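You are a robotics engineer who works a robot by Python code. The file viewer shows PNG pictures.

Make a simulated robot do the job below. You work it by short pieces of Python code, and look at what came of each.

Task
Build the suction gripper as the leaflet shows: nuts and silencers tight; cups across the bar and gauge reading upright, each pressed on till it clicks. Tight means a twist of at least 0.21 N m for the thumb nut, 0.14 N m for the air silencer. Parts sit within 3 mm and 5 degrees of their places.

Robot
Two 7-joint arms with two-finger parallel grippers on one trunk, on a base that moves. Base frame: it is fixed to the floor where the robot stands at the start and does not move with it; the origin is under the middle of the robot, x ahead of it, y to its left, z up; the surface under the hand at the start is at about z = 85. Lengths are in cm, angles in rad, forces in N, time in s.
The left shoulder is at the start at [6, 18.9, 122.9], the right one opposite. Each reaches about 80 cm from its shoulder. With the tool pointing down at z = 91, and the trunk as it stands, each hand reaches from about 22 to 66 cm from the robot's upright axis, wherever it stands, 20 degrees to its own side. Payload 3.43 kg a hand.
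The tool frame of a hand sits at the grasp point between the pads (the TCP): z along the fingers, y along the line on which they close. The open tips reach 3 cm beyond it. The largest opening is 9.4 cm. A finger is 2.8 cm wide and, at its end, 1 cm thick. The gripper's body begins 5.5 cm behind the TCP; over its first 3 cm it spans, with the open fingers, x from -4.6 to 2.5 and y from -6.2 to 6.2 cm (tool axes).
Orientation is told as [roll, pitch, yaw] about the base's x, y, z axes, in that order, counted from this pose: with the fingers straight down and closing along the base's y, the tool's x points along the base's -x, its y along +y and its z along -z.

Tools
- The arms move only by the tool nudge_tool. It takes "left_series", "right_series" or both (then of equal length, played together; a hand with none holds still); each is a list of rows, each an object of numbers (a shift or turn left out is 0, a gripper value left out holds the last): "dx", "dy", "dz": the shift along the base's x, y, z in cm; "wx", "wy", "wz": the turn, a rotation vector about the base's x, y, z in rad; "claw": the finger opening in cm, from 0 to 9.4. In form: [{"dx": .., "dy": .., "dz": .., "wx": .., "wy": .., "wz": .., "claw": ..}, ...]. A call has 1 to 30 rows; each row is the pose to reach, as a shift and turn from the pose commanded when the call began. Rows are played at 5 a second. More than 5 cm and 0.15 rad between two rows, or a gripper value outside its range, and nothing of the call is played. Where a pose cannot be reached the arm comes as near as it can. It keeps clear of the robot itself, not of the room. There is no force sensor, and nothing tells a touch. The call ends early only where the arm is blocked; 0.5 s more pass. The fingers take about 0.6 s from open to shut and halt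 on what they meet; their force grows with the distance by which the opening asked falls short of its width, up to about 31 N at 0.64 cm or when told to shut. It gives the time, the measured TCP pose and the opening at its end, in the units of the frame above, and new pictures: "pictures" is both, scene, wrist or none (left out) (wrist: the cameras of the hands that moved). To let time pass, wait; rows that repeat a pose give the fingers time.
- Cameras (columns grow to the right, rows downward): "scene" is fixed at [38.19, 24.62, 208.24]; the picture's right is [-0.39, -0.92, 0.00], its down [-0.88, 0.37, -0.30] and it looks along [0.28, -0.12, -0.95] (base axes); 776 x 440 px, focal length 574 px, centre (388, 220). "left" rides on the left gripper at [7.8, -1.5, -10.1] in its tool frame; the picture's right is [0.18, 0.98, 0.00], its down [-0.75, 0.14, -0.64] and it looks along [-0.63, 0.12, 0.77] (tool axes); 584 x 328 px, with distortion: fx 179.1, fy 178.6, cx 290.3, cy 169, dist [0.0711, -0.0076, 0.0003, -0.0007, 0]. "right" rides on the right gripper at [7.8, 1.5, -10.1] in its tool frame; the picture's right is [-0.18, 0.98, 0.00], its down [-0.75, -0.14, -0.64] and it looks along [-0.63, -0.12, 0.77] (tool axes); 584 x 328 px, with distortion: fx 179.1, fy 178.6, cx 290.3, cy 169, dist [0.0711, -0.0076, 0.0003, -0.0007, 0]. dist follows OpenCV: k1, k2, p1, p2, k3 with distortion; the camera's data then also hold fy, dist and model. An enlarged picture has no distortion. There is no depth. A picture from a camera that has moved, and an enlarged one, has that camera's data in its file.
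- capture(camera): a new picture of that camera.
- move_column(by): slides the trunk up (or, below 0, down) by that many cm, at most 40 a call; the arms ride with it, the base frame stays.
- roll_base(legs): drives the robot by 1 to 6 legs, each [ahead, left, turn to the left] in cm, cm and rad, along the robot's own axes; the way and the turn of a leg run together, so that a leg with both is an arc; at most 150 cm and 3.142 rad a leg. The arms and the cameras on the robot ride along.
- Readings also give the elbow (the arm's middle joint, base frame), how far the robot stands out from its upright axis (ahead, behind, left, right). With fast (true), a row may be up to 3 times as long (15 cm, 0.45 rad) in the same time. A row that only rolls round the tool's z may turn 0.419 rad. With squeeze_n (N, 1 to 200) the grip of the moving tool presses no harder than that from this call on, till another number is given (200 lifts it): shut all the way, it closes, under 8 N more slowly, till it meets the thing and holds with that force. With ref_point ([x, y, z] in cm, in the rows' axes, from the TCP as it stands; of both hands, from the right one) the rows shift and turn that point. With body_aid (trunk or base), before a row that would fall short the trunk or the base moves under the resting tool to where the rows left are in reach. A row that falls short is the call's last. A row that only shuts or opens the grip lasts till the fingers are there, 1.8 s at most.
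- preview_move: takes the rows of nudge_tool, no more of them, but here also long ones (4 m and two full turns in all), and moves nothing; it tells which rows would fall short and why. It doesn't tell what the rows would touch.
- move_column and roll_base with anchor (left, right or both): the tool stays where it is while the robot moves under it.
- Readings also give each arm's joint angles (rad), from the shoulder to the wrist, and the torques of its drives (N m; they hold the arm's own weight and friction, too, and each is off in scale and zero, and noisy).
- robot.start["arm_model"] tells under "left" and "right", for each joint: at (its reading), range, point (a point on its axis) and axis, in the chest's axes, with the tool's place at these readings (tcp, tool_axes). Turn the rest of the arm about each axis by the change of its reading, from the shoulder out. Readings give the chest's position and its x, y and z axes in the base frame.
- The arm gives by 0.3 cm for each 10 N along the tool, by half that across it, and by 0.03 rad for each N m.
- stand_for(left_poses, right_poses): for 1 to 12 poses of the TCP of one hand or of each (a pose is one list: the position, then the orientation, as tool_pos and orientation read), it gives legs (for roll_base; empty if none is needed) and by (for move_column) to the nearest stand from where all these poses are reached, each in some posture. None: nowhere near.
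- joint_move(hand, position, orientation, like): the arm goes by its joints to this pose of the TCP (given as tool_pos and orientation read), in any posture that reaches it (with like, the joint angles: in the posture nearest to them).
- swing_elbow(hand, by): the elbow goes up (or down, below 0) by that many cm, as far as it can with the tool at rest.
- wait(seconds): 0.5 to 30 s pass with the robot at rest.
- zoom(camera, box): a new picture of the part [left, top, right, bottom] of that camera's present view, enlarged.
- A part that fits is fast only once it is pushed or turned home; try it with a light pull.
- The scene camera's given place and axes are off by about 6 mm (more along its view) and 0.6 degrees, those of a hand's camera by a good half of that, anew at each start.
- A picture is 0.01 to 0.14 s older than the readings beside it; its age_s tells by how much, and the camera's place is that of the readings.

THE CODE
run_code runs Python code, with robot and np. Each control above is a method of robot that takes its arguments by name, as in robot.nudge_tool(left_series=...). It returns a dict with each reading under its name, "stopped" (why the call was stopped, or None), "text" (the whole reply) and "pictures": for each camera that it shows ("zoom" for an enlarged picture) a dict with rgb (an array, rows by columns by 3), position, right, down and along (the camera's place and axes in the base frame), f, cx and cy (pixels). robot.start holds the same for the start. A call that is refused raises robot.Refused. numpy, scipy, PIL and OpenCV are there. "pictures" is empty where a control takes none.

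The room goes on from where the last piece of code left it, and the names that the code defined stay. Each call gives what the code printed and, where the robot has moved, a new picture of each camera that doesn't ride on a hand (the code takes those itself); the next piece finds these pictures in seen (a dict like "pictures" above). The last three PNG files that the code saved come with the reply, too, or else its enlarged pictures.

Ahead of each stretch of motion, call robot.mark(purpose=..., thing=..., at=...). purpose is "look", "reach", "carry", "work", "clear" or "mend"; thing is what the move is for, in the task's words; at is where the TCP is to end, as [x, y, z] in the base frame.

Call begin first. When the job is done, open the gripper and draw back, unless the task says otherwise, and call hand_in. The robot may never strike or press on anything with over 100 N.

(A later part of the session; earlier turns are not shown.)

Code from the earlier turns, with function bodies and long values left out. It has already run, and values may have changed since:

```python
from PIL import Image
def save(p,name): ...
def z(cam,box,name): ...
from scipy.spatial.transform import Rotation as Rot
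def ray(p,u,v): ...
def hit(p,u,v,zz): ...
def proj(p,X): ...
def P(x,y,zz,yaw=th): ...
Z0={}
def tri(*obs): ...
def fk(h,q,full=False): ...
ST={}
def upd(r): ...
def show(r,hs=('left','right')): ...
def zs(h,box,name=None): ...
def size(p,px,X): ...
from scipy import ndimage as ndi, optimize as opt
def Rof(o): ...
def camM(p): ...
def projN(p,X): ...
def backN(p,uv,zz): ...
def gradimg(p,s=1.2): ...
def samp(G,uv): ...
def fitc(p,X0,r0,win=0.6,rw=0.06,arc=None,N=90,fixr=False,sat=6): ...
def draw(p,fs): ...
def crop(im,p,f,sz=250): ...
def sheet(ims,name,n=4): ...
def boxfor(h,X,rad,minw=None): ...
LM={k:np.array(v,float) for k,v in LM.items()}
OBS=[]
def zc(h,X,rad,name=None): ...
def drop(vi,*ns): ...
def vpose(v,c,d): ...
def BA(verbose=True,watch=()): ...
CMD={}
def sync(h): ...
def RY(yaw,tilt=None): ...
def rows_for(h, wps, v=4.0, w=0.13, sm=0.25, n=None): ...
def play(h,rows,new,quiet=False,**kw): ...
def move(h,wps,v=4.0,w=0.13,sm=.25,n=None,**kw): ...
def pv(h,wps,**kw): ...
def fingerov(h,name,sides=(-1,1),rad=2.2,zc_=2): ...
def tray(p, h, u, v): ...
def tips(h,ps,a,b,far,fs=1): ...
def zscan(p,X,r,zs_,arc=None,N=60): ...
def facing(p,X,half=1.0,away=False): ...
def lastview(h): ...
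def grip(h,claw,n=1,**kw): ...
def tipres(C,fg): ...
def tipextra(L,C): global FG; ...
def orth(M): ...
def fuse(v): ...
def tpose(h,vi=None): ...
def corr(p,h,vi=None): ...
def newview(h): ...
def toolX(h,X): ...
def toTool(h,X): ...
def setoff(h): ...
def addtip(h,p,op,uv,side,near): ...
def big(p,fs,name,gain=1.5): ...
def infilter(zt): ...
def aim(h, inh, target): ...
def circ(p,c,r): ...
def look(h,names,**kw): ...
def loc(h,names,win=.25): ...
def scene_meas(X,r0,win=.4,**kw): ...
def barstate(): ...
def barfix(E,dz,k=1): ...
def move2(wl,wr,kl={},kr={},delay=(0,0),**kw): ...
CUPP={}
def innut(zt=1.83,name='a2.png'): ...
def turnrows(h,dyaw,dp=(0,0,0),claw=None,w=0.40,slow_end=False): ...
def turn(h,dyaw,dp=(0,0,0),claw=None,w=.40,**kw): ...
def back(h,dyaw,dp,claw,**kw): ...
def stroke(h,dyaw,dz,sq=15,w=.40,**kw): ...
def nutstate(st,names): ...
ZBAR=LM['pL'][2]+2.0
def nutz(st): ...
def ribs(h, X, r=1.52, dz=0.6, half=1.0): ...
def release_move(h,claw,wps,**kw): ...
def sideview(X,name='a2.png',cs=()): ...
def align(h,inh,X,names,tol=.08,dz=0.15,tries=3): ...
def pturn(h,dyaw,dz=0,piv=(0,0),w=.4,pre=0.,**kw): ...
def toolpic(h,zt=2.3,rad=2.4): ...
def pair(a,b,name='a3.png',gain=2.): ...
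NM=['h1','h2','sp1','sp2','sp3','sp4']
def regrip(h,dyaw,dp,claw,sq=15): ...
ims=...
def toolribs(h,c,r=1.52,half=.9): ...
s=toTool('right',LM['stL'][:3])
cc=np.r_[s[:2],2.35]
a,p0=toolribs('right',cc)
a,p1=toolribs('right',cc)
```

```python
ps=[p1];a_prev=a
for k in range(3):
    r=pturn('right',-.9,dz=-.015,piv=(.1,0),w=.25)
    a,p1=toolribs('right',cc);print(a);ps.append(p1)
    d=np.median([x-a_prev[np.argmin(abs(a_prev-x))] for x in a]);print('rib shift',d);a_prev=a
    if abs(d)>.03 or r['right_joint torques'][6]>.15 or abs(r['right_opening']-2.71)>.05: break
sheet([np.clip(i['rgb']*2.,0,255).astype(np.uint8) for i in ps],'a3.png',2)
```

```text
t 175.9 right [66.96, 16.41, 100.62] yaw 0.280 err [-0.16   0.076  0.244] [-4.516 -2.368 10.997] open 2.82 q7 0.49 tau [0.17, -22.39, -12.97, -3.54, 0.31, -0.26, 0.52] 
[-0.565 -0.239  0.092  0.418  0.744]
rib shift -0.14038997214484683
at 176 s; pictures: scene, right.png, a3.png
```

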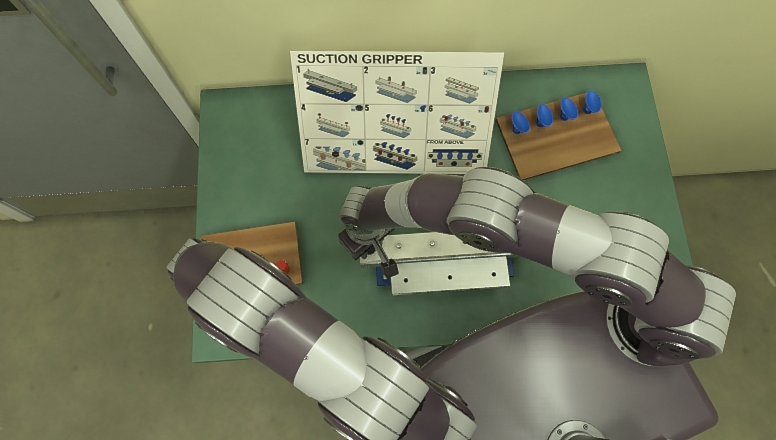

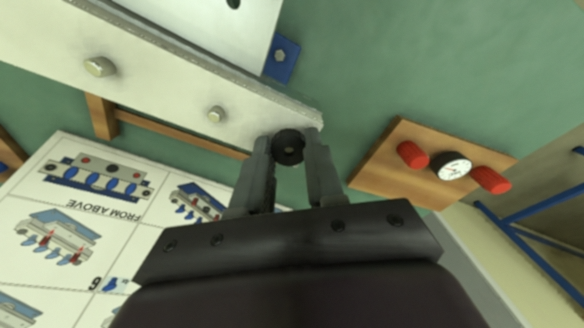

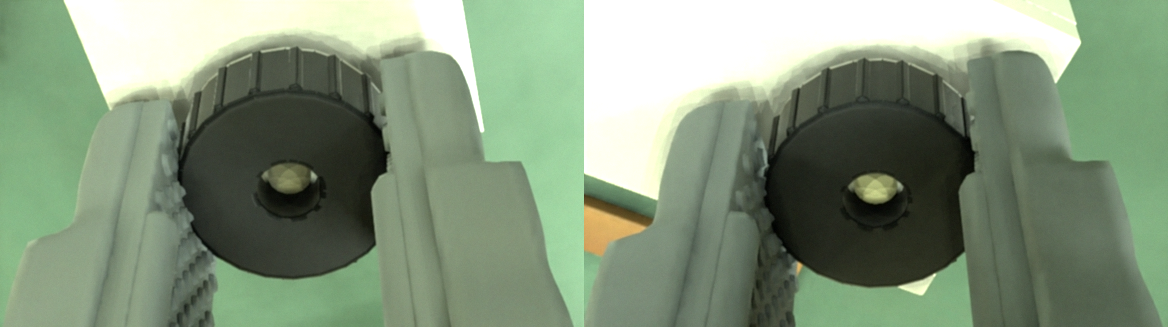

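```python
def ell(c,a,b,th,t):
    u=np.array([np.cos(th),np.sin(th),0]);v=np.array([-np.sin(th),np.cos(th),0])
    return np.array(c)+np.outer(a*np.cos(t),u)+np.outer(b*np.sin(t),v)
def blue(p):
    im=np.asarray(p['rgb'],float);return (im[...,2]-im[...,0])/(im.sum(-1)+20)
def fite(p,c,a,b,th,wins=(.35,.2,.1,.05),fix=False,N=160,mode='mask'):
    B=ndi.gaussian_filter(np.clip(blue(p),0,.3),1.0);gx,gy=gradimg(p);t=np.linspace(0,2*np.pi,N,endpoint=False);c=np.array(c,float);x=np.array([c[0],c[1],th,a,b])
    px=np.linalg.norm(p['position']-c)/p['f']
    for w in wins:
        P_=ell([x[0],x[1],c[2]],x[3],x[4],x[2],t);T_=np.roll(P_,-1,0)-np.roll(P_,1,0);Nn=np.c_[T_[:,1],-T_[:,0],0*t];Nn/=np.linalg.norm(Nn,axis=1)[:,None]
        s=np.arange(-max(w,2.5*px),max(w,2.5*px),px/3);UV=projN(p,(P_[:,None]+s[None,:,None]*Nn[:,None]).reshape(-1,3))
        pr=ndi.map_coordinates(B,[UV[:,1],UV[:,0]],order=1,mode='constant',cval=np.nan).reshape(N,-1)
        g=-np.gradient(pr,axis=1)*3;g=np.nan_to_num(g);i=g.argmax(1);ok=(g.max(1)>.02)&(i>0)&(i<len(s)-1)
        Q=(P_+s[i][:,None]*Nn)[ok,:2]
        def f(y):
            A,Bb=(a,b) if fix else y[3:5];d=Q-y[:2];u=d@[np.cos(y[2]),np.sin(y[2])];v=d@[-np.sin(y[2]),np.cos(y[2])]
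            F=np.sqrt((u/A)**2+(v/Bb)**2);return np.r_[(F-1)*F/np.sqrt((u/A**2)**2+(v/Bb**2)**2)/max(px,.015),(y[3]-a)/.1,(y[4]-b)/.1]
        x=opt.least_squares(f,x,loss='cauchy',f_scale=.7 if w<.15 else 2).x
    cc=np.array([x[0],x[1],c[2]])
    return dict(c=cc,th=x[2],a=x[3],b=x[4],inl=float((abs(f(x)[:-2])<1).sum()/N),curve=projN(p,ell(cc,x[3],x[4],x[2],t)))
pS=corr(Z0['tR2'],'scene',0)
CUP={};fs=[]
for i,(uv,th) in enumerate((((125,251),.13),((269,210),-.05),((414,170),.13),((557,130),-.05))):
    X=backN(pS,uv,90.4)[0];f=fite(pS,X,2.5,1.6,th);fs.append(f);CUP[i+1]=f;print(i+1,f['c'],'th %.3f a %.2f b %.2f inl %.2f'%(f['th'],f['a'],f['b'],f['inl']))
Image.fromarray(draw(pS,fs)).save('a1.png')
ims=[]
for key,ids in(('c4a',[4]),('v27',[4,3]),('v28',[3]),('v42',[1])):
    p=corr(CUPP[key],'right');fs=[]
    for i in ids:
        f=fite(p,CUP[i]['c'],CUP[i]['a'],CUP[i]['b'],CUP[i]['th']);fs.append(f)
        X,e=tri((pS,*(projN(pS,CUP[i]['c'])[0]+.5)),(p,*(projN(p,f['c'])[0]+.5)))
        print(key,i,f['c'],'th %.3f a %.2f b %.2f inl %.2f'%(f['th'],f['a'],f['b'],f['inl']),X,e)
    ims.append(draw(p,fs))
sheet(ims,'a2.png',2)
```

```text
1 [ 82.656 -27.251  90.4  ] th 0.020 a 2.89 b 1.71 inl 0.94
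2 [ 82.016 -33.217  90.4  ] th -0.224 a 2.90 b 1.71 inl 0.92
3 [ 81.374 -39.172  90.4  ] th -0.048 a 2.89 b 1.72 inl 0.92
4 [ 80.734 -45.148  90.4  ] th -0.288 a 2.90 b 1.72 inl 0.89
c4a 4 [ 80.751 -45.131  90.4  ] th -0.256 a 2.90 b 1.70 inl 0.99 [ 80.729 -45.134  90.428] [0.0, 0.0]
v27 4 [ 80.763 -45.131  90.4  ] th -0.253 a 2.88 b 1.73 inl 0.89 [ 80.742 -45.142  90.415] [0.01, 0.01]
v27 3 [ 81.391 -39.186  90.4  ] th -0.011 a 2.90 b 1.81 inl 0.68 [ 81.386 -39.179  90.391] [0.01, 0.01]
v28 3 [ 81.348 -39.249  90.4  ] th -0.028 a 2.90 b 1.73 inl 0.54 [ 81.38  -39.191  90.36 ] [0.01, 0.01]
v42 1 [ 82.707 -27.23   90.4  ] th 0.047 a 2.91 b 1.74 inl 0.99 [ 82.669 -27.246  90.426] [0.02, 0.02]
at 176 s; pictures: a1.png, a2.png
```

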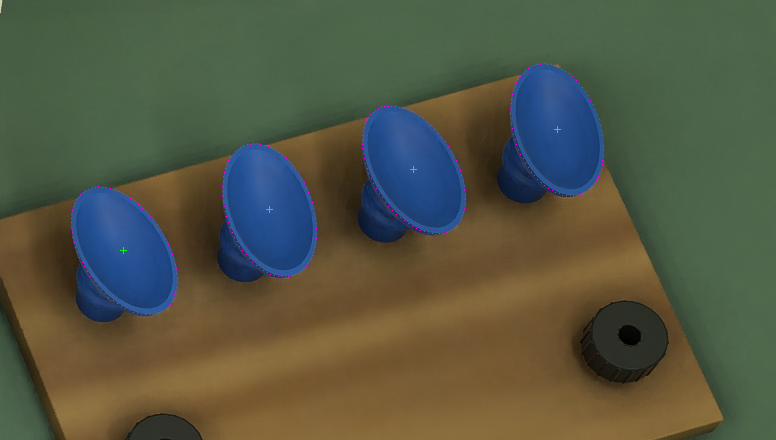

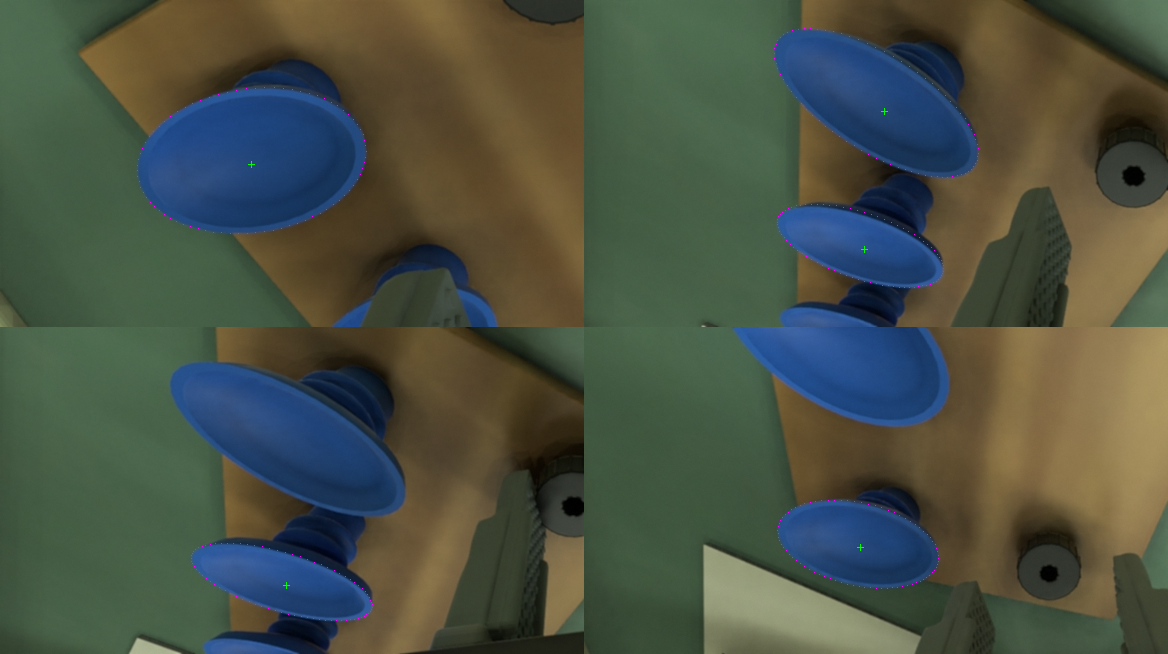

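```python
for i,th in zip((1,2,3,4),(.047,-.19,-.015,-.255)): CUP[i]['th']=th;CUP[i]['c'][2]=90.43;CUP[i]['a']=2.9;CUP[i]['b']=1.71
c=CMD['right']['p']
robot.mark(purpose='clear',thing='thumb nut',at=[78,-17,103])
r=release_move('right',4.4,[(c+[0,0,3.5],None,None),([71,6,105],.2,None),([78.5,-18,102],.05,None)],v=3.5)
X=CUP[1]['c']
robot.mark(purpose='reach',thing='suction cup',at=[float(X[0]),float(X[1]),92.1])
def roll(legs):
    old={h:(np.array(ST['r'][h+'_tool_pos']),ST['r'][h+'_orientation'][2]) for h in('left','right')};r0=ST['r']
    r=upd(robot.roll_base(legs=legs));show(r);print(r['robot x, y, heading'])
    dps=[];dys=[]
    for h in('left','right'): dys.append((r[h+'_orientation'][2]-old[h][1]+np.pi)%(2*np.pi)-np.pi)
    dy=np.mean(dys);D=Rot.from_rotvec([0,0,dy]).as_matrix()
    t=np.mean([np.array(r[h+'_tool_pos'])-D@old[h][0] for h in old],0);t[2]=0
    for h in old: CMD[h].update(p=D@CMD[h]['p']+t,R=D@CMD[h]['R'],yaw=CMD[h]['yaw']+dy)
    return r
r=roll([[1,-5,0]])
g=X-[-.15,.15,.12]
r=move('right',[([g[0],g[1],98],CUP[1]['th'],4.5),([g[0],g[1],94.7],None,None)],v=2.5)
def seecup(i,name='a2.png'):
    newview('right');p=zc('right',CUP[i]['c'],4.0);f=fite(p,CUP[i]['c'],2.9,1.71,CUP[i]['th']);big(p,[f],name,1.3)
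    print('cup',i,f['c'],'d',f['c']-CUP[i]['c'],'th %.3f a %.3f b %.3f inl %.2f'%(f['th'],f['a'],f['b'],f['inl']),'tool',toTool('right',f['c']));return f
f=seecup(1)
```

```text
t 179.5 right [78.32, -17.94, 102.42] yaw 0.050 err [-0.18  0.06  0.42] [-4.1    1.785  6.004] open 4.41 q7 -0.082 tau [-0.03, -21.25, -12.11, -3.12, -0.15, -0.13, -0.02] 
t 181.0 stopped None
left [67.04, 37.02, 108.07] [-0.001, 0.0, -0.329] open 5.54 q [0.574, 0.487, 0.581, 1.59, 0.005, 0.482, -0.908] tau [0.75, -11.65, -8.65, -4.01, 0.08, -0.15, -0.06]
right [79.45, -23.15, 102.21] [-0.003, 0.002, 0.056] open 4.41 q [0.031, 0.81, 0.501, 1.278, -0.009, 0.553, -0.08] tau [-0.56, -21.09, -12.28, -2.95, 0.0, -0.09, -0.11]
[28.19, -2.44, -0.002]
t 182.6 right [82.49, -27.08, 94.92] yaw 0.047 err [-0.316  0.321  0.22 ] [-4.098  1.791  9.004] open 4.41 q7 -0.164 tau [0.15, -23.49, -12.31, -3.11, -0.07, -0.06, -0.01] 
cup 1 [ 82.596 -27.28   90.43 ] d [-0.06  -0.028  0.   ] th 0.033 a 2.878 b 1.692 inl 1.00 tool [-0.103 -0.233  4.443]
at 183 s; pictures: scene, right.png, a2.png
```

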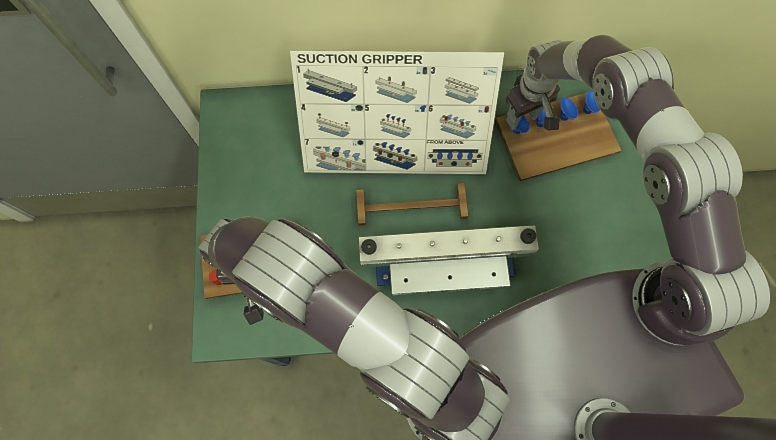

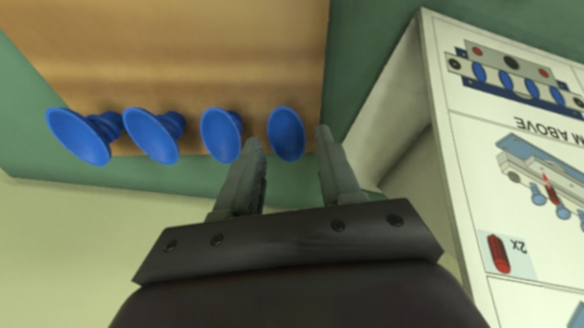

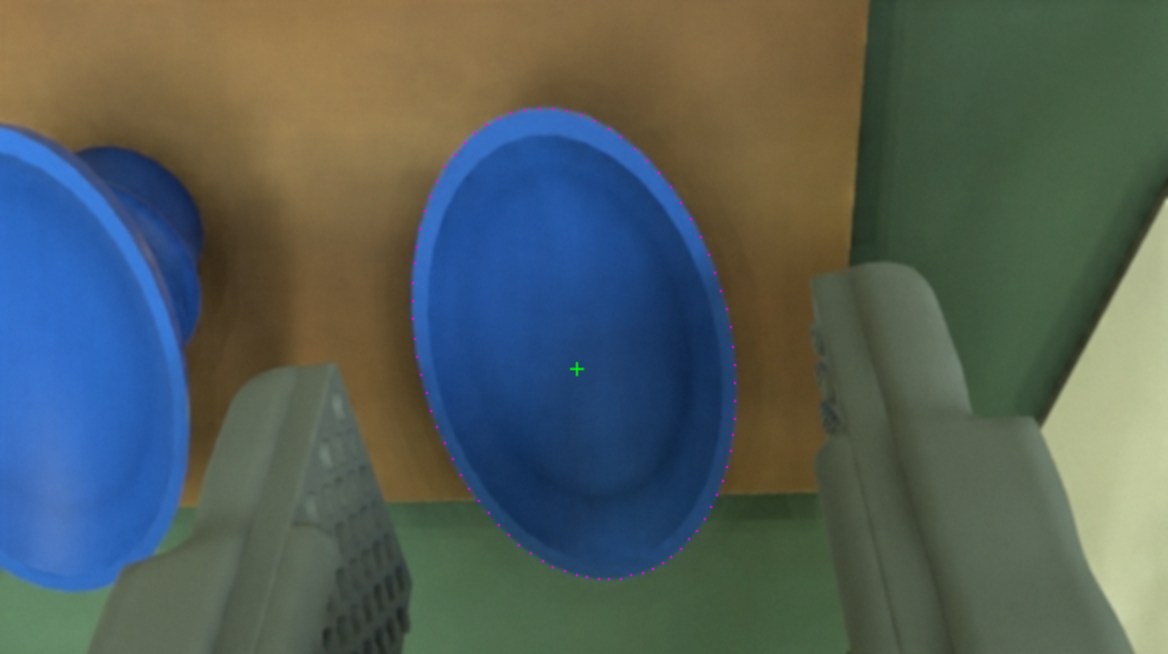

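```python
def fixyaw(h,want):
    t,R=tpose(h);y=np.arctan2(-R[1,0],-R[0,0]);d=(want-y+np.pi)%(2*np.pi)-np.pi
    return CMD[h]['yaw']+d
def incup(zt,name='a2.png'):
    newview('right');X=toolX('right',[0,0,zt])[0];p=zc('right',X,4.0);R=tpose('right')[1];y=np.arctan2(-R[1,0],-R[0,0])
    f=fite(p,X,2.89,1.70,y);big(p,[f],name,1.3);c=toTool('right',f['c'])
    print('cup in tool',c,'dth %.3f a %.3f b %.3f inl %.2f'%(f['th']-y,f['a'],f['b'],f['inl']));f['p']=p;f['t']=c;f['dth']=f['th']-y;return f
def takecup(i,f):
    g=aim('right',[0,0,1.7],f['c']);y=fixyaw('right',f['th'])
    move('right',[(g+[0,0,1.4],y,None),(g,y,None)],v=1.2)
    grip('right',0,squeeze_n=20)
    newview('right');zt=tpose('right')[0][2]-f['c'][2];print('zt',zt);return zt,incup(zt)
zt,fc=takecup(1,f)
```

```text
t 183.8 right [82.68, -27.39, 92.23] yaw 0.026 err [-0.235  0.249  0.272] [-6.232  7.82   7.301] open 4.41 q7 -0.145 tau [0.36, -23.27, -12.07, -2.99, -0.12, -0.13, -0.11] 
t 184.7 right [82.63, -27.36, 92.23] yaw 0.026 err [-0.285  0.279  0.272] [-3.969 -1.117  7.275] open 3.24 q7 -0.148 tau [0.21, -22.88, -12.6, -3.61, -0.07, 0.03, -0.06] 
zt 1.814340831254981
cup in tool [-0.011 -0.013  1.814] dth 0.002 a 2.889 b 1.700 inl 0.76
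at 185 s; pictures: scene, right.png, a2.png
```

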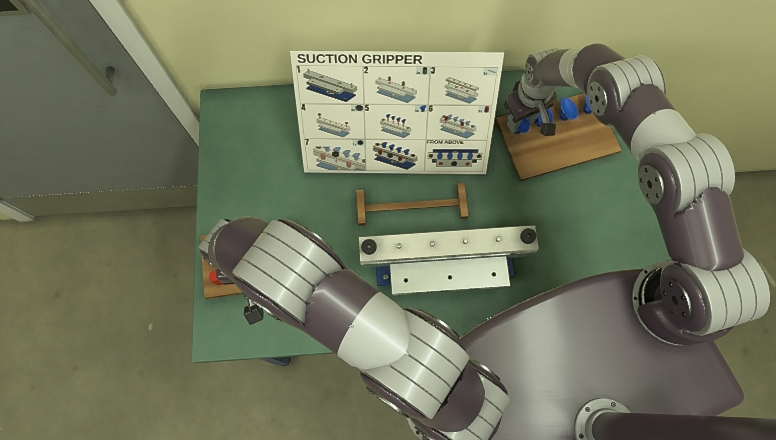

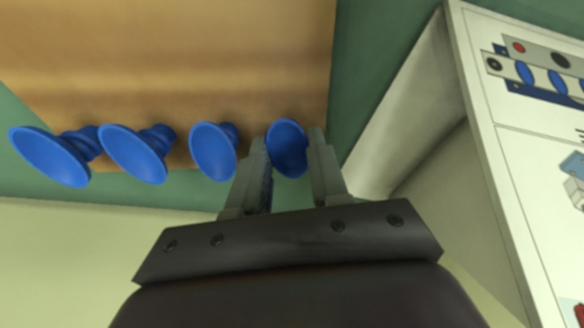

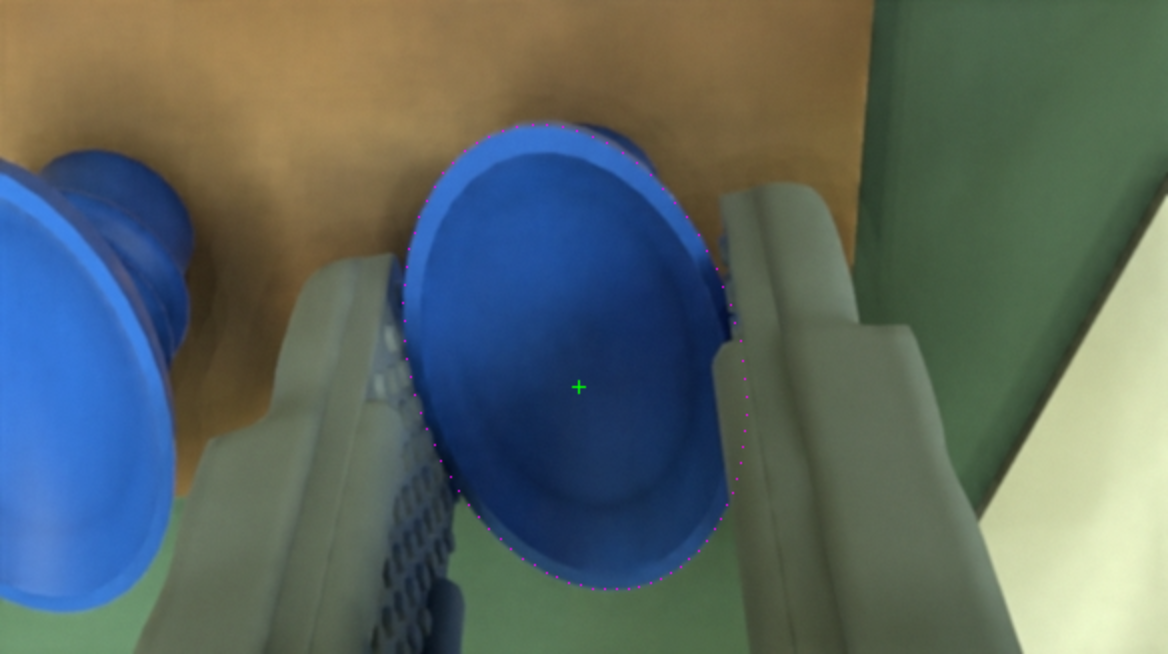

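```python
o=look('scene',['sp1','sp2','sp3','sp4'],win=.2,name='a1.png',rw=.1)
for o_ in OBS:
    if o_['n'].startswith('sp'): o_['s']=.03
BA(verbose=False,watch=('sp1','sp2','sp3','sp4'))
d=LM['stL'][:3]-LM['stR'][:3];YB=np.arctan2(d[1],d[0])-np.pi/2;print(YB)
def carrycup(sp,zt,via):
    t=LM[sp][:3]-[-.22,.22,.2];c=CMD['right']['p'];zz=t[2]+zt+4.0
    robot.mark(purpose='carry',thing='suction cup',at=[float(t[0]),float(t[1]),float(zz-1)])
    return move('right',[(c+[0,0,4.5],None,None)]+via+[([t[0]+1.5,t[1]-1.2,zz+2.3],YB-.007,None),([t[0],t[1],zz+.7],YB-.007,None)],v=3.6)
r=carrycup('sp1',zt,[([73,-18,106],-.15,None)])
o=look('right',['h1','h2','h3','sp2','sp3','sp4'],win=.25,name='a1.png',rw=.1)
BA(verbose=False);setoff('right')
fc2=incup(zt);print('spigot in tool',toTool('right',LM['sp1'][:3]))
p=sideview(LM['sp1'][:3]+[0,0,1],'a3.png')
```

```text
0 sp1 [64.873 10.85  98.17 ] d [-0.001  0.001] r 0.348 inl 0.76
0 sp2 [62.699  4.521 98.17 ] d [-0.044  0.052] r 0.351 inl 0.87
0 sp3 [60.524 -1.805 98.171] d [-0.042  0.053] r 0.351 inl 0.84
0 sp4 [58.34  -8.128 98.17 ] d [-0.042  0.065] r 0.344 inl 0.81
sp1 [64.879 10.846 98.158] sd [0.038 0.037 0.141]
sp2 [62.732  4.477 98.158] sd [0.026 0.026 0.141]
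sp3 [60.56  -1.849 98.159] sd [0.016 0.018 0.141]
sp4 [58.372 -8.187 98.156] sd [0.018 0.016 0.141]
cost 104.6 obs 195 bad []
-0.33231728809746786
t 188.5 right [64.76, 10.92, 104.81] yaw -0.339 err [-0.339  0.294  0.338] [-6.324  0.088  7.311] open 3.24 q7 1.152 tau [0.38, -19.62, -12.48, -3.81, -0.06, 0.02, 0.01] 
61 h1 [58.509 11.868 93.939] d [-0.06  -0.083] r 0.485 inl 0.93
61 h2 [55.581  3.356 93.939] d [-0.058 -0.08 ] r 0.482 inl 0.97
61 h3 [52.648 -5.15  93.94 ] d [-0.061 -0.084] r 0.471 inl 0.98
61 sp2 [62.672  4.425 98.158] d [-0.06  -0.052] r 0.372 inl 0.79
61 sp3 [60.516 -1.956 98.159] d [-0.044 -0.107] r 0.334 inl 0.74
61 sp4 [58.323 -8.301 98.156] d [-0.049 -0.114] r 0.333 inl 0.90
  dropped sp2
cost 107.3 obs 200 bad []
off [-0.322  0.349  0.29 ] rot [-4.798  0.114  7.5  ]
cup in tool [-0.02  -0.01   1.814] dth -0.004 a 2.883 b 1.687 inl 0.74
spigot in tool [-0.126 -0.063  6.598]
at 189 s; pictures: scene, a2.png, left.png, a3.png
```

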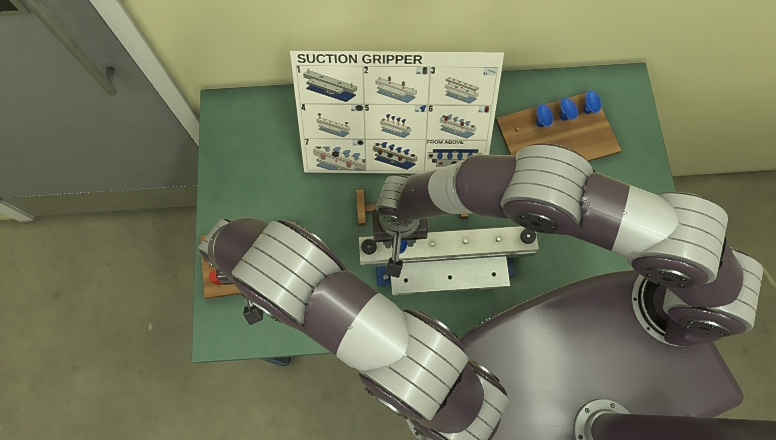

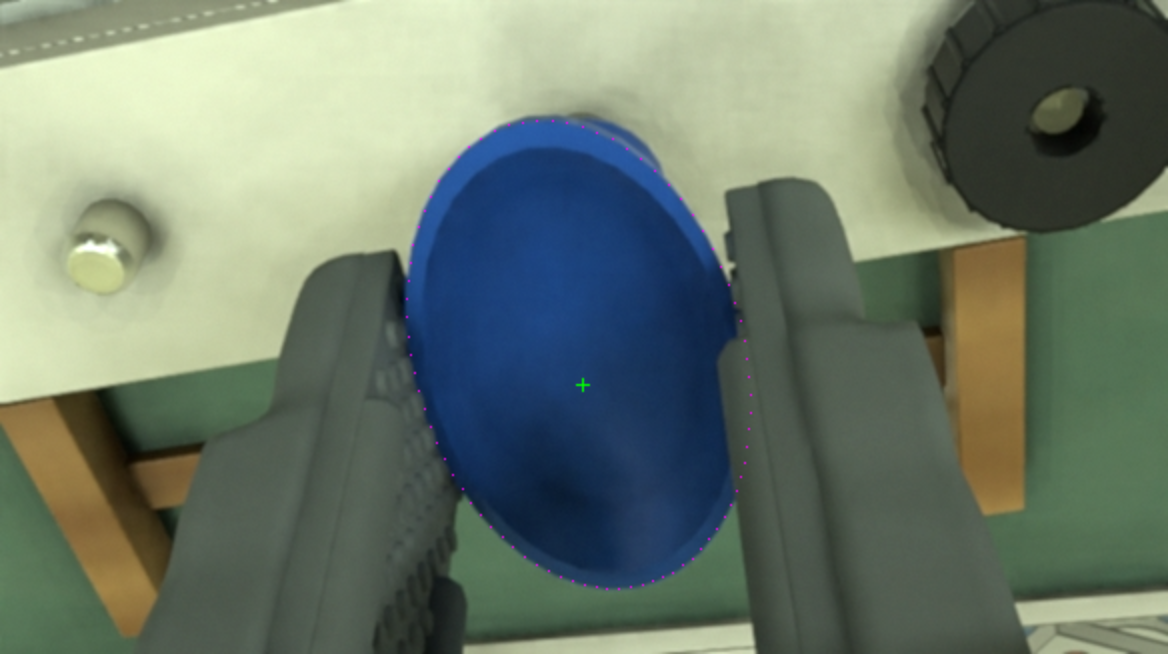

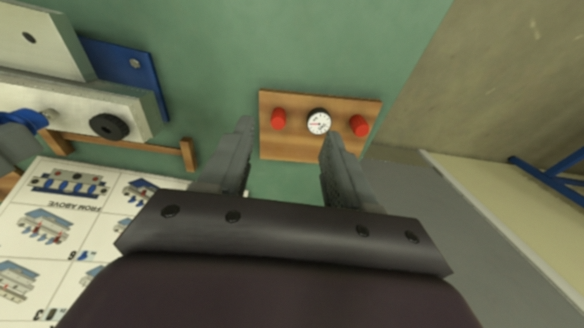

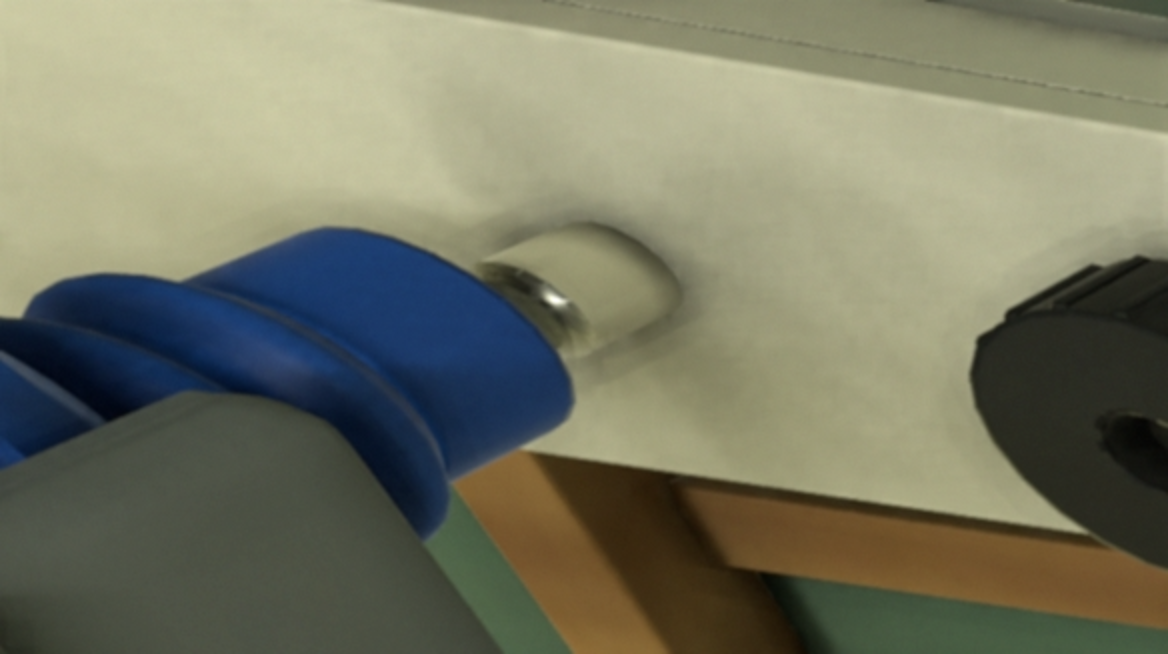

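```python
SP={n:LM[n][:3].copy() for n in('sp1','sp2','sp3','sp4')};SP['sp1']+=[.03,-.03,0]
NM=['h1','h2','h3','sp3','sp4']
foot=fc2['t']+[0,0,4.0]
g=aim('right',foot,SP['sp1']+[0,0,.15])
r=move('right',[(g,None,None)],n=3);loc('right',NM,win=.2)
ok=align('right',foot,SP['sp1'],NM,tol=.1)
if ok:
    robot.mark(purpose='work',thing='suction cup',at=[64.9,10.8,102.9])
    g=aim('right',foot,np.r_[SP['sp1'][:2],ZBAR])
    r=move('right',[(g,None,None)],n=5);loc('right',NM,win=.2)
    fc3=incup(zt);print('foot over bar',tpose('right')[0][2]-zt-4-ZBAR,'spigot in tool',toTool('right',SP['sp1']))
    p=sideview(LM['sp1'][:3]+[0,0,0],'a3.png',cs=[(np.r_[SP['sp1'][:2],ZBAR],.95)])
```

```text
t 190.0 right [64.95, 10.9, 104.22] yaw -0.339 err [-0.262  0.392  0.382] [-6.324  0.088  7.311] open 3.24 q7 1.148 tau [0.05, -20.48, -12.7, -3.22, -0.11, -0.04, -0.06] 
cost 108.9 obs 205 bad []
off [-0.257  0.361  0.306] rot [-5.671 -0.717  7.493]
miss [ 0.064 -0.029  0.166]
t 191.2 right [64.91, 10.82, 103.01] yaw -0.339 err [-0.232  0.319  0.361] [-4.436 -0.571  7.313] open 3.24 q7 1.145 tau [0.9, -19.31, -10.96, -2.6, -0.1, 0.2, -0.11] 
cost 110.4 obs 210 bad []
off [-0.268  0.315  0.347] rot [-4.031  0.481  7.157]
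cup in tool [-0.03  -0.007  1.814] dth -0.006 a 2.909 b 1.689 inl 0.77
foot over bar 0.040467971012120074 spigot in tool [-0.026  0.027  4.831]
at 191 s; pictures: scene, a2.png, left.png, a3.png
```

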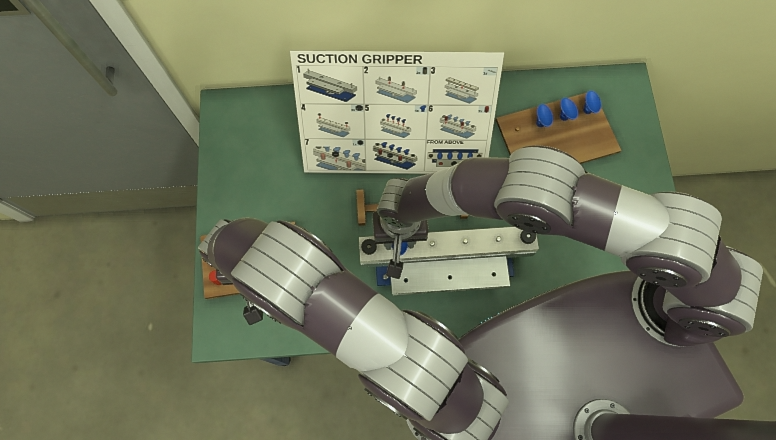

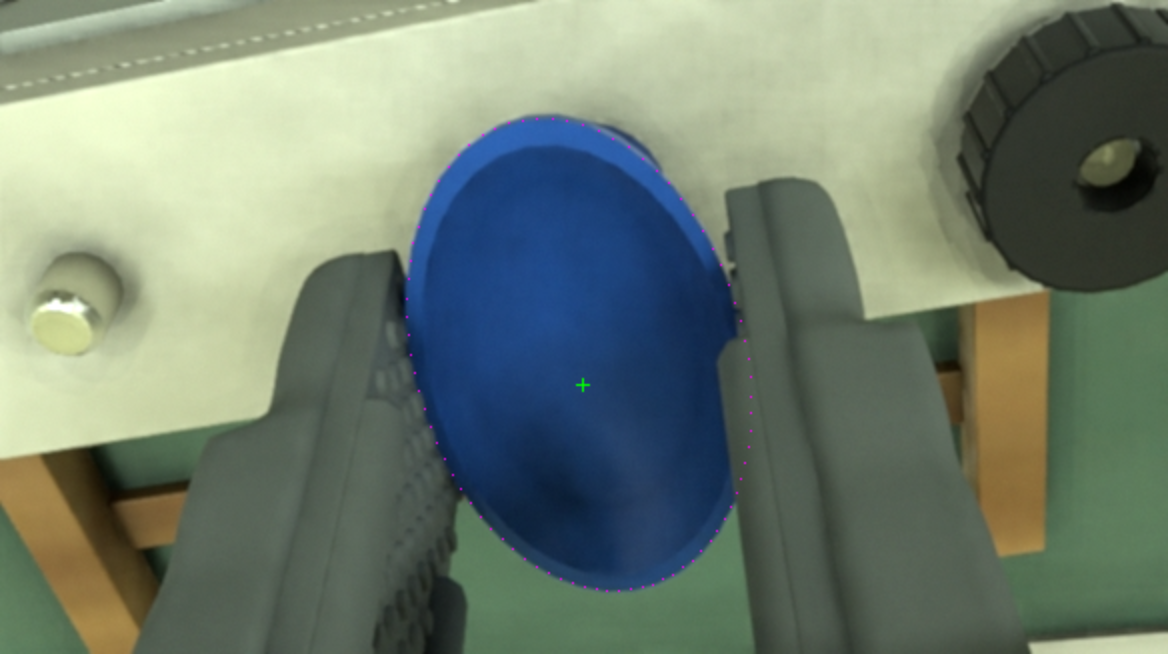

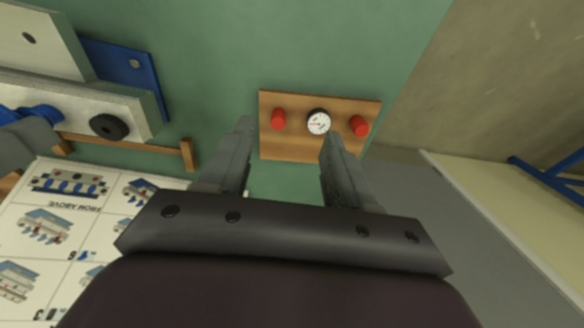

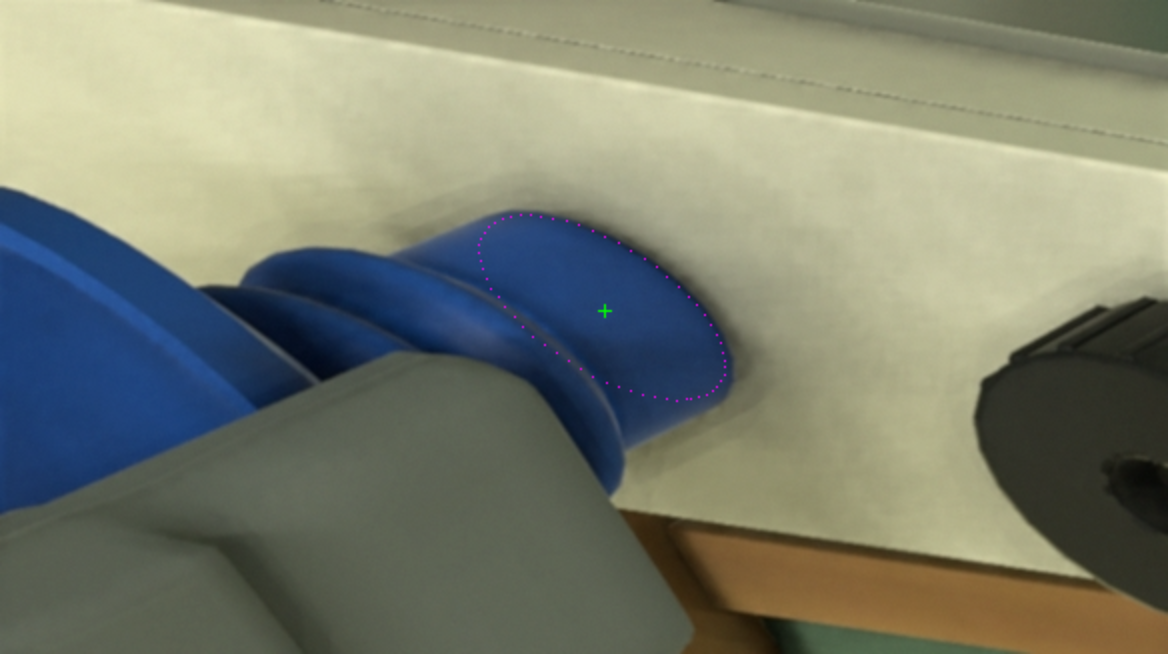

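```python
def footz():
    # height of the cup's foot from the resting left camera, on the spigot's axis
    newview('left');X=np.r_[CURSP[:2],ZBAR];p=zc('left',X,2.5)
    return p,zscan(p,X,1.0,np.arange(ZBAR-.4,ZBAR+.8,.02),facing(p,X,.9))[:2]
CURSP=SP['sp1']
p0,z0=footz();print('before',z0)
c=CMD['right']['p'].copy()
r=move('right',[(c+[0,0,-.6],None,None)],n=3)
p1,z1=footz();print('pressed',z1);loc('right',NM,win=.2);fc3=incup(zt)
r=move('right',[(c+[0,0,.25],None,None)],n=3)
p2,z2=footz();print('pulled',z2);loc('right',NM,win=.2);fc3=incup(zt)
sheet([i['rgb'].astype(np.uint8) for i in(p0,p1,p2)],'a3.png',2)
```

```text
before [(97.14, 0.95), (97.76, 0.07)]
t 192.0 right [64.96, 10.83, 103.0] yaw -0.339 err [-0.182  0.329  0.951] [-3.203 -3.121  9.313] open 3.24 q7 1.15 tau [-2.23, -11.98, -5.44, -0.77, 0.36, -0.34, -0.01] 
pressed [(97.02, 0.99), (97.82, 0.07)]
cost 113.1 obs 215 bad []
off [-0.23   0.345  0.886] rot [-2.69  -2.674  7.859]
cup in tool [-0.024 -0.01   1.814] dth -0.002 a 2.891 b 1.689 inl 0.77
t 192.8 right [64.96, 10.82, 103.0] yaw -0.339 err [-0.182  0.319  0.101] [-3.203 -3.121  9.313] open 3.24 q7 1.154 tau [-0.99, -22.9, -12.48, -3.02, 0.26, 1.03, -0.14] 
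pulled [(97.04, 0.99), (97.8, 0.06)]
cost 115.4 obs 220 bad []
off [-0.225  0.34   0.036] rot [-2.654 -2.726  8.01 ]
cup in tool [-0.023 -0.01   1.814] dth -0.002 a 2.891 b 1.689 inl 0.76
at 193 s; pictures: scene, right.png, a2.png, a3.png
```

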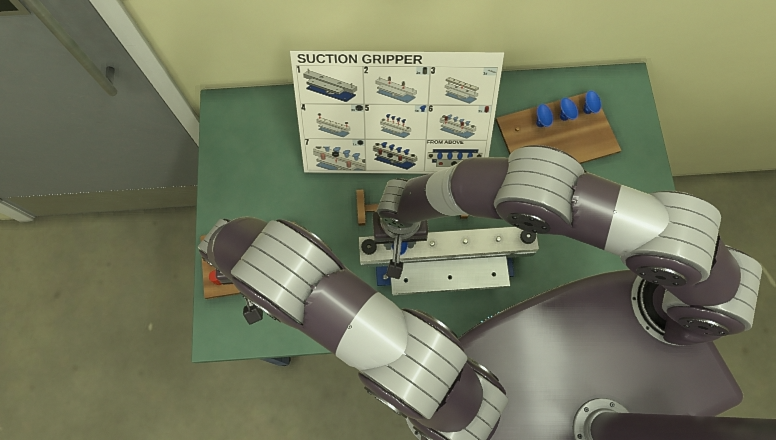

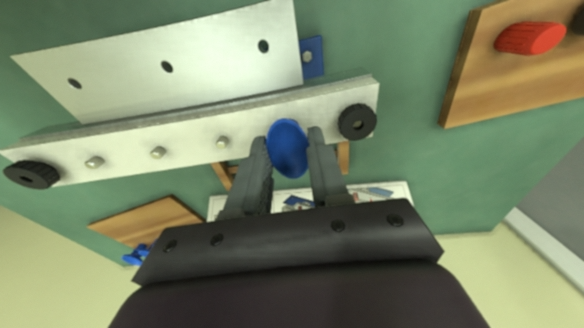

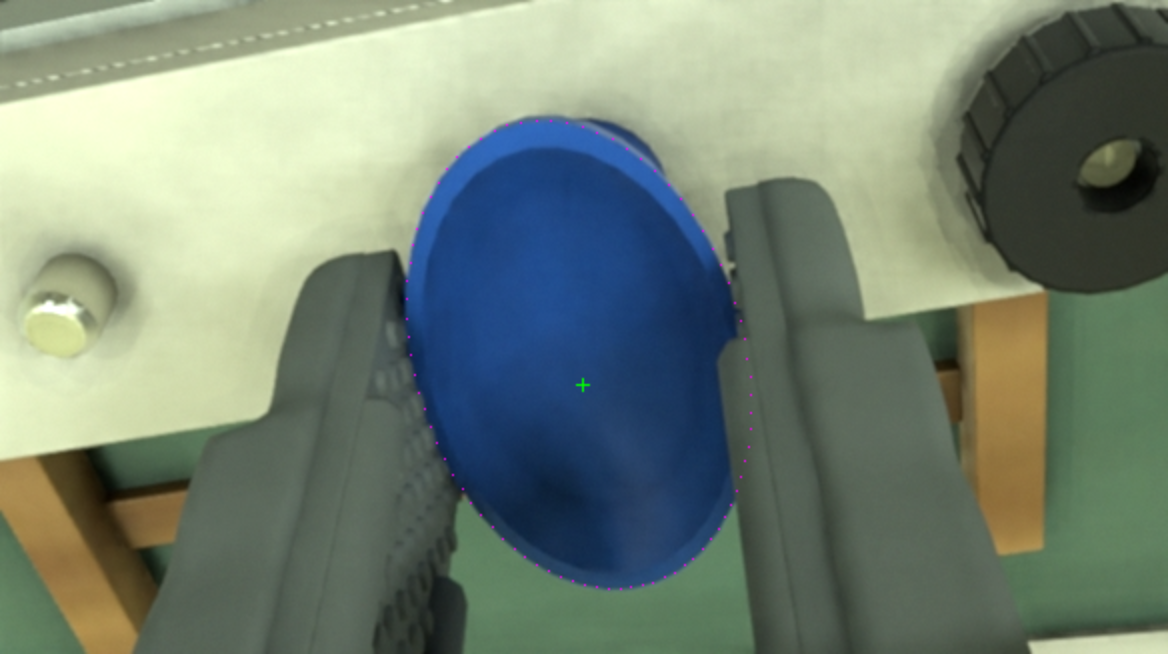

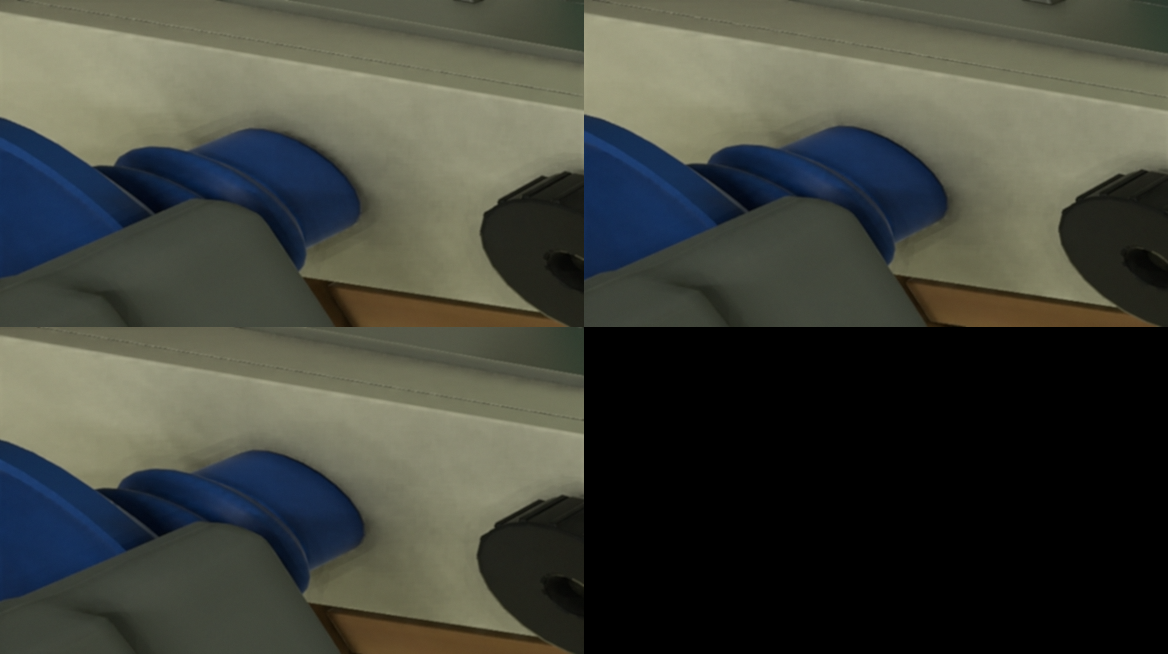

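```python
def fetch(i,via):
    X=CUP[i]['c'];c=CMD['right']['p'];g=X-[-.27,.28,.24]
    robot.mark(purpose='reach',thing='suction cup',at=[float(X[0]),float(X[1]),92.1])
    th=CUP[i]['th']-.02
    rows_extra=release_move('right',4.4,[(c+[0,0,3.6],None,None)]+via+[([g[0]-1.5,g[1]+1,99.5],th,None),([g[0],g[1],94.5],th,None)],v=3.8)
    return seecup(i)
robot.mark(purpose='clear',thing='suction cup',at=[64.9,10.8,106.5])
f=fetch(2,[([70,-10,107],-.28,None)])
```

```text
t 197.6 right [81.98, -33.33, 94.92] yaw -0.210 err [-0.306  0.167  0.42 ] [-3.915  0.82   7.   ] open 4.44 q7 -0.037 tau [0.39, -23.1, -12.58, -3.85, -0.07, -0.06, -0.01] 
cup 2 [ 82.054 -33.265  90.43 ] d [ 0.038 -0.048  0.   ] th -0.213 a 2.879 b 1.697 inl 0.99 tool [-0.033  0.029  4.414]
at 198 s; pictures: scene, right.png, a2.png
```

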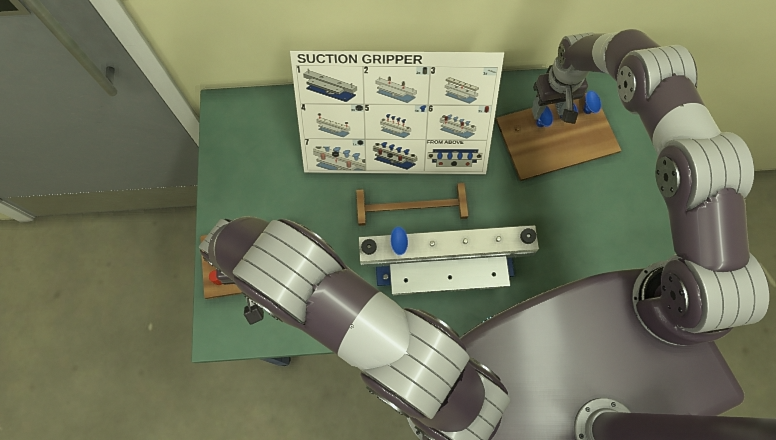

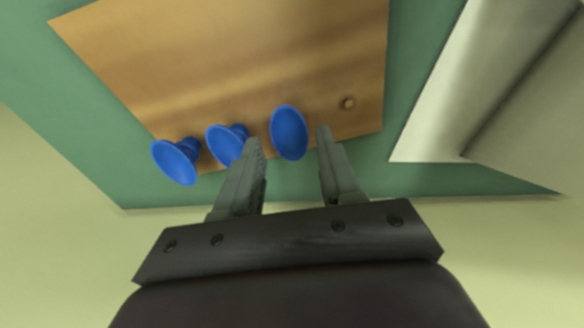

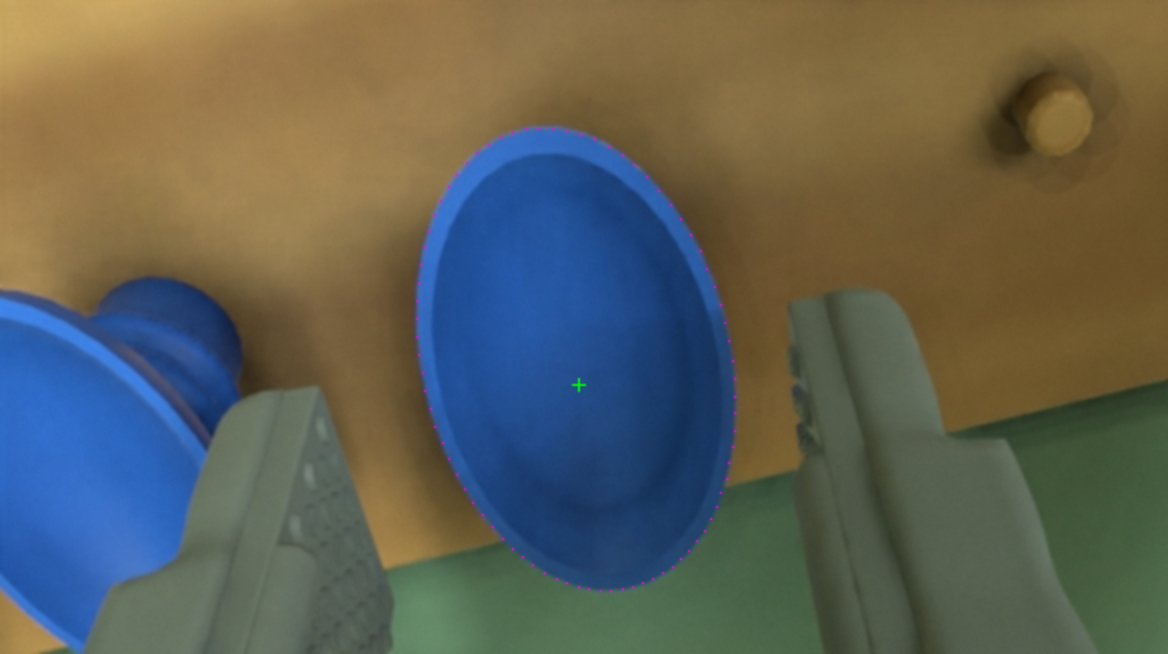

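```python
zt,fc=takecup(2,f)
def carrycup(sp,zt,via):
    t=SP[sp]-[-.27,.34,.3];c=CMD['right']['p'];zz=t[2]+zt+4.0
    robot.mark(purpose='carry',thing='suction cup',at=[float(t[0]),float(t[1]),float(zz-1)])
    return move('right',[(c+[0,0,4.5],None,None)]+via+[([t[0]+1.0,t[1]-1.0,zz+2.5],YB-.007,None),([t[0],t[1],zz+.35],YB-.007,None)],v=3.6)
r=carrycup('sp2',zt,[([72,-21,106],-.28,None)])
NM=['h1','h2','h3','sp3','sp4']
loc('right',NM)
fc2=incup(zt);foot=fc2['t']+[0,0,4.0];print('miss',toTool('right',SP['sp2'])-foot)
p=sideview(SP['sp2']+[0,0,1],'a3.png')
```

```text
t 198.8 right [82.03, -33.2, 92.15] yaw -0.219 err [-0.29   0.286  0.364] [-4.457  3.022  8.479] open 4.44 q7 -0.024 tau [0.9, -23.3, -12.16, -3.65, -0.02, -0.11, -0.13] 
t 200.0 right [82.0, -33.22, 92.17] yaw -0.219 err [-0.32   0.266  0.384] [-5.007  5.189  8.486] open 3.23 q7 -0.023 tau [0.55, -23.37, -12.79, -4.1, 0.0, 0.03, -0.08] 
zt 1.6910653306612318
cup in tool [-0.02  -0.019  1.691] dth -0.006 a 2.894 b 1.707 inl 0.74
t 203.6 right [62.75, 4.45, 104.0] yaw -0.339 err [-0.251  0.316  0.095] [-7.221  3.587  5.321] open 3.23 q7 1.075 tau [0.67, -17.62, -11.65, -2.66, -0.02, -0.09, -0.04] 
cost 118.6 obs 225 bad []
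off [-0.29   0.328  0.083] rot [-7.77   4.043  4.116]
cup in tool [-0.033 -0.017  1.691] dth -0.010 a 2.903 b 1.691 inl 0.75
miss [0.011 0.086 0.133]
Traceback (most recent call last):
  File "code76", line 11, in <module>
    p=sideview(SP['sp2']+[0,0,1],'a3.png')
  File "code63", line 10, in sideview
    newview('left');p=zc('left',X,2.5);big(p,[circ(p,c,r_) for c,r_ in cs],name,1.3);return p
                                       ~~~^^^^^^^^^^^^^^^^^^^^^^^^^^^^^^^^^^^^^^^^^^
  File "code25", line 43, in big
    def big(p,fs,name,gain=1.5): Image.fromarray(cv2.resize(draw(dict(p,rgb=np.clip(p['rgb']*float(gain),0,255)),fs),None,fx=2,fy=2)).save(name)
                                                                                    ~^^^^^^^
TypeError: 'NoneType' object is not subscriptable
at 204 s; pictures: scene, right.png, a2.png, left.png
```

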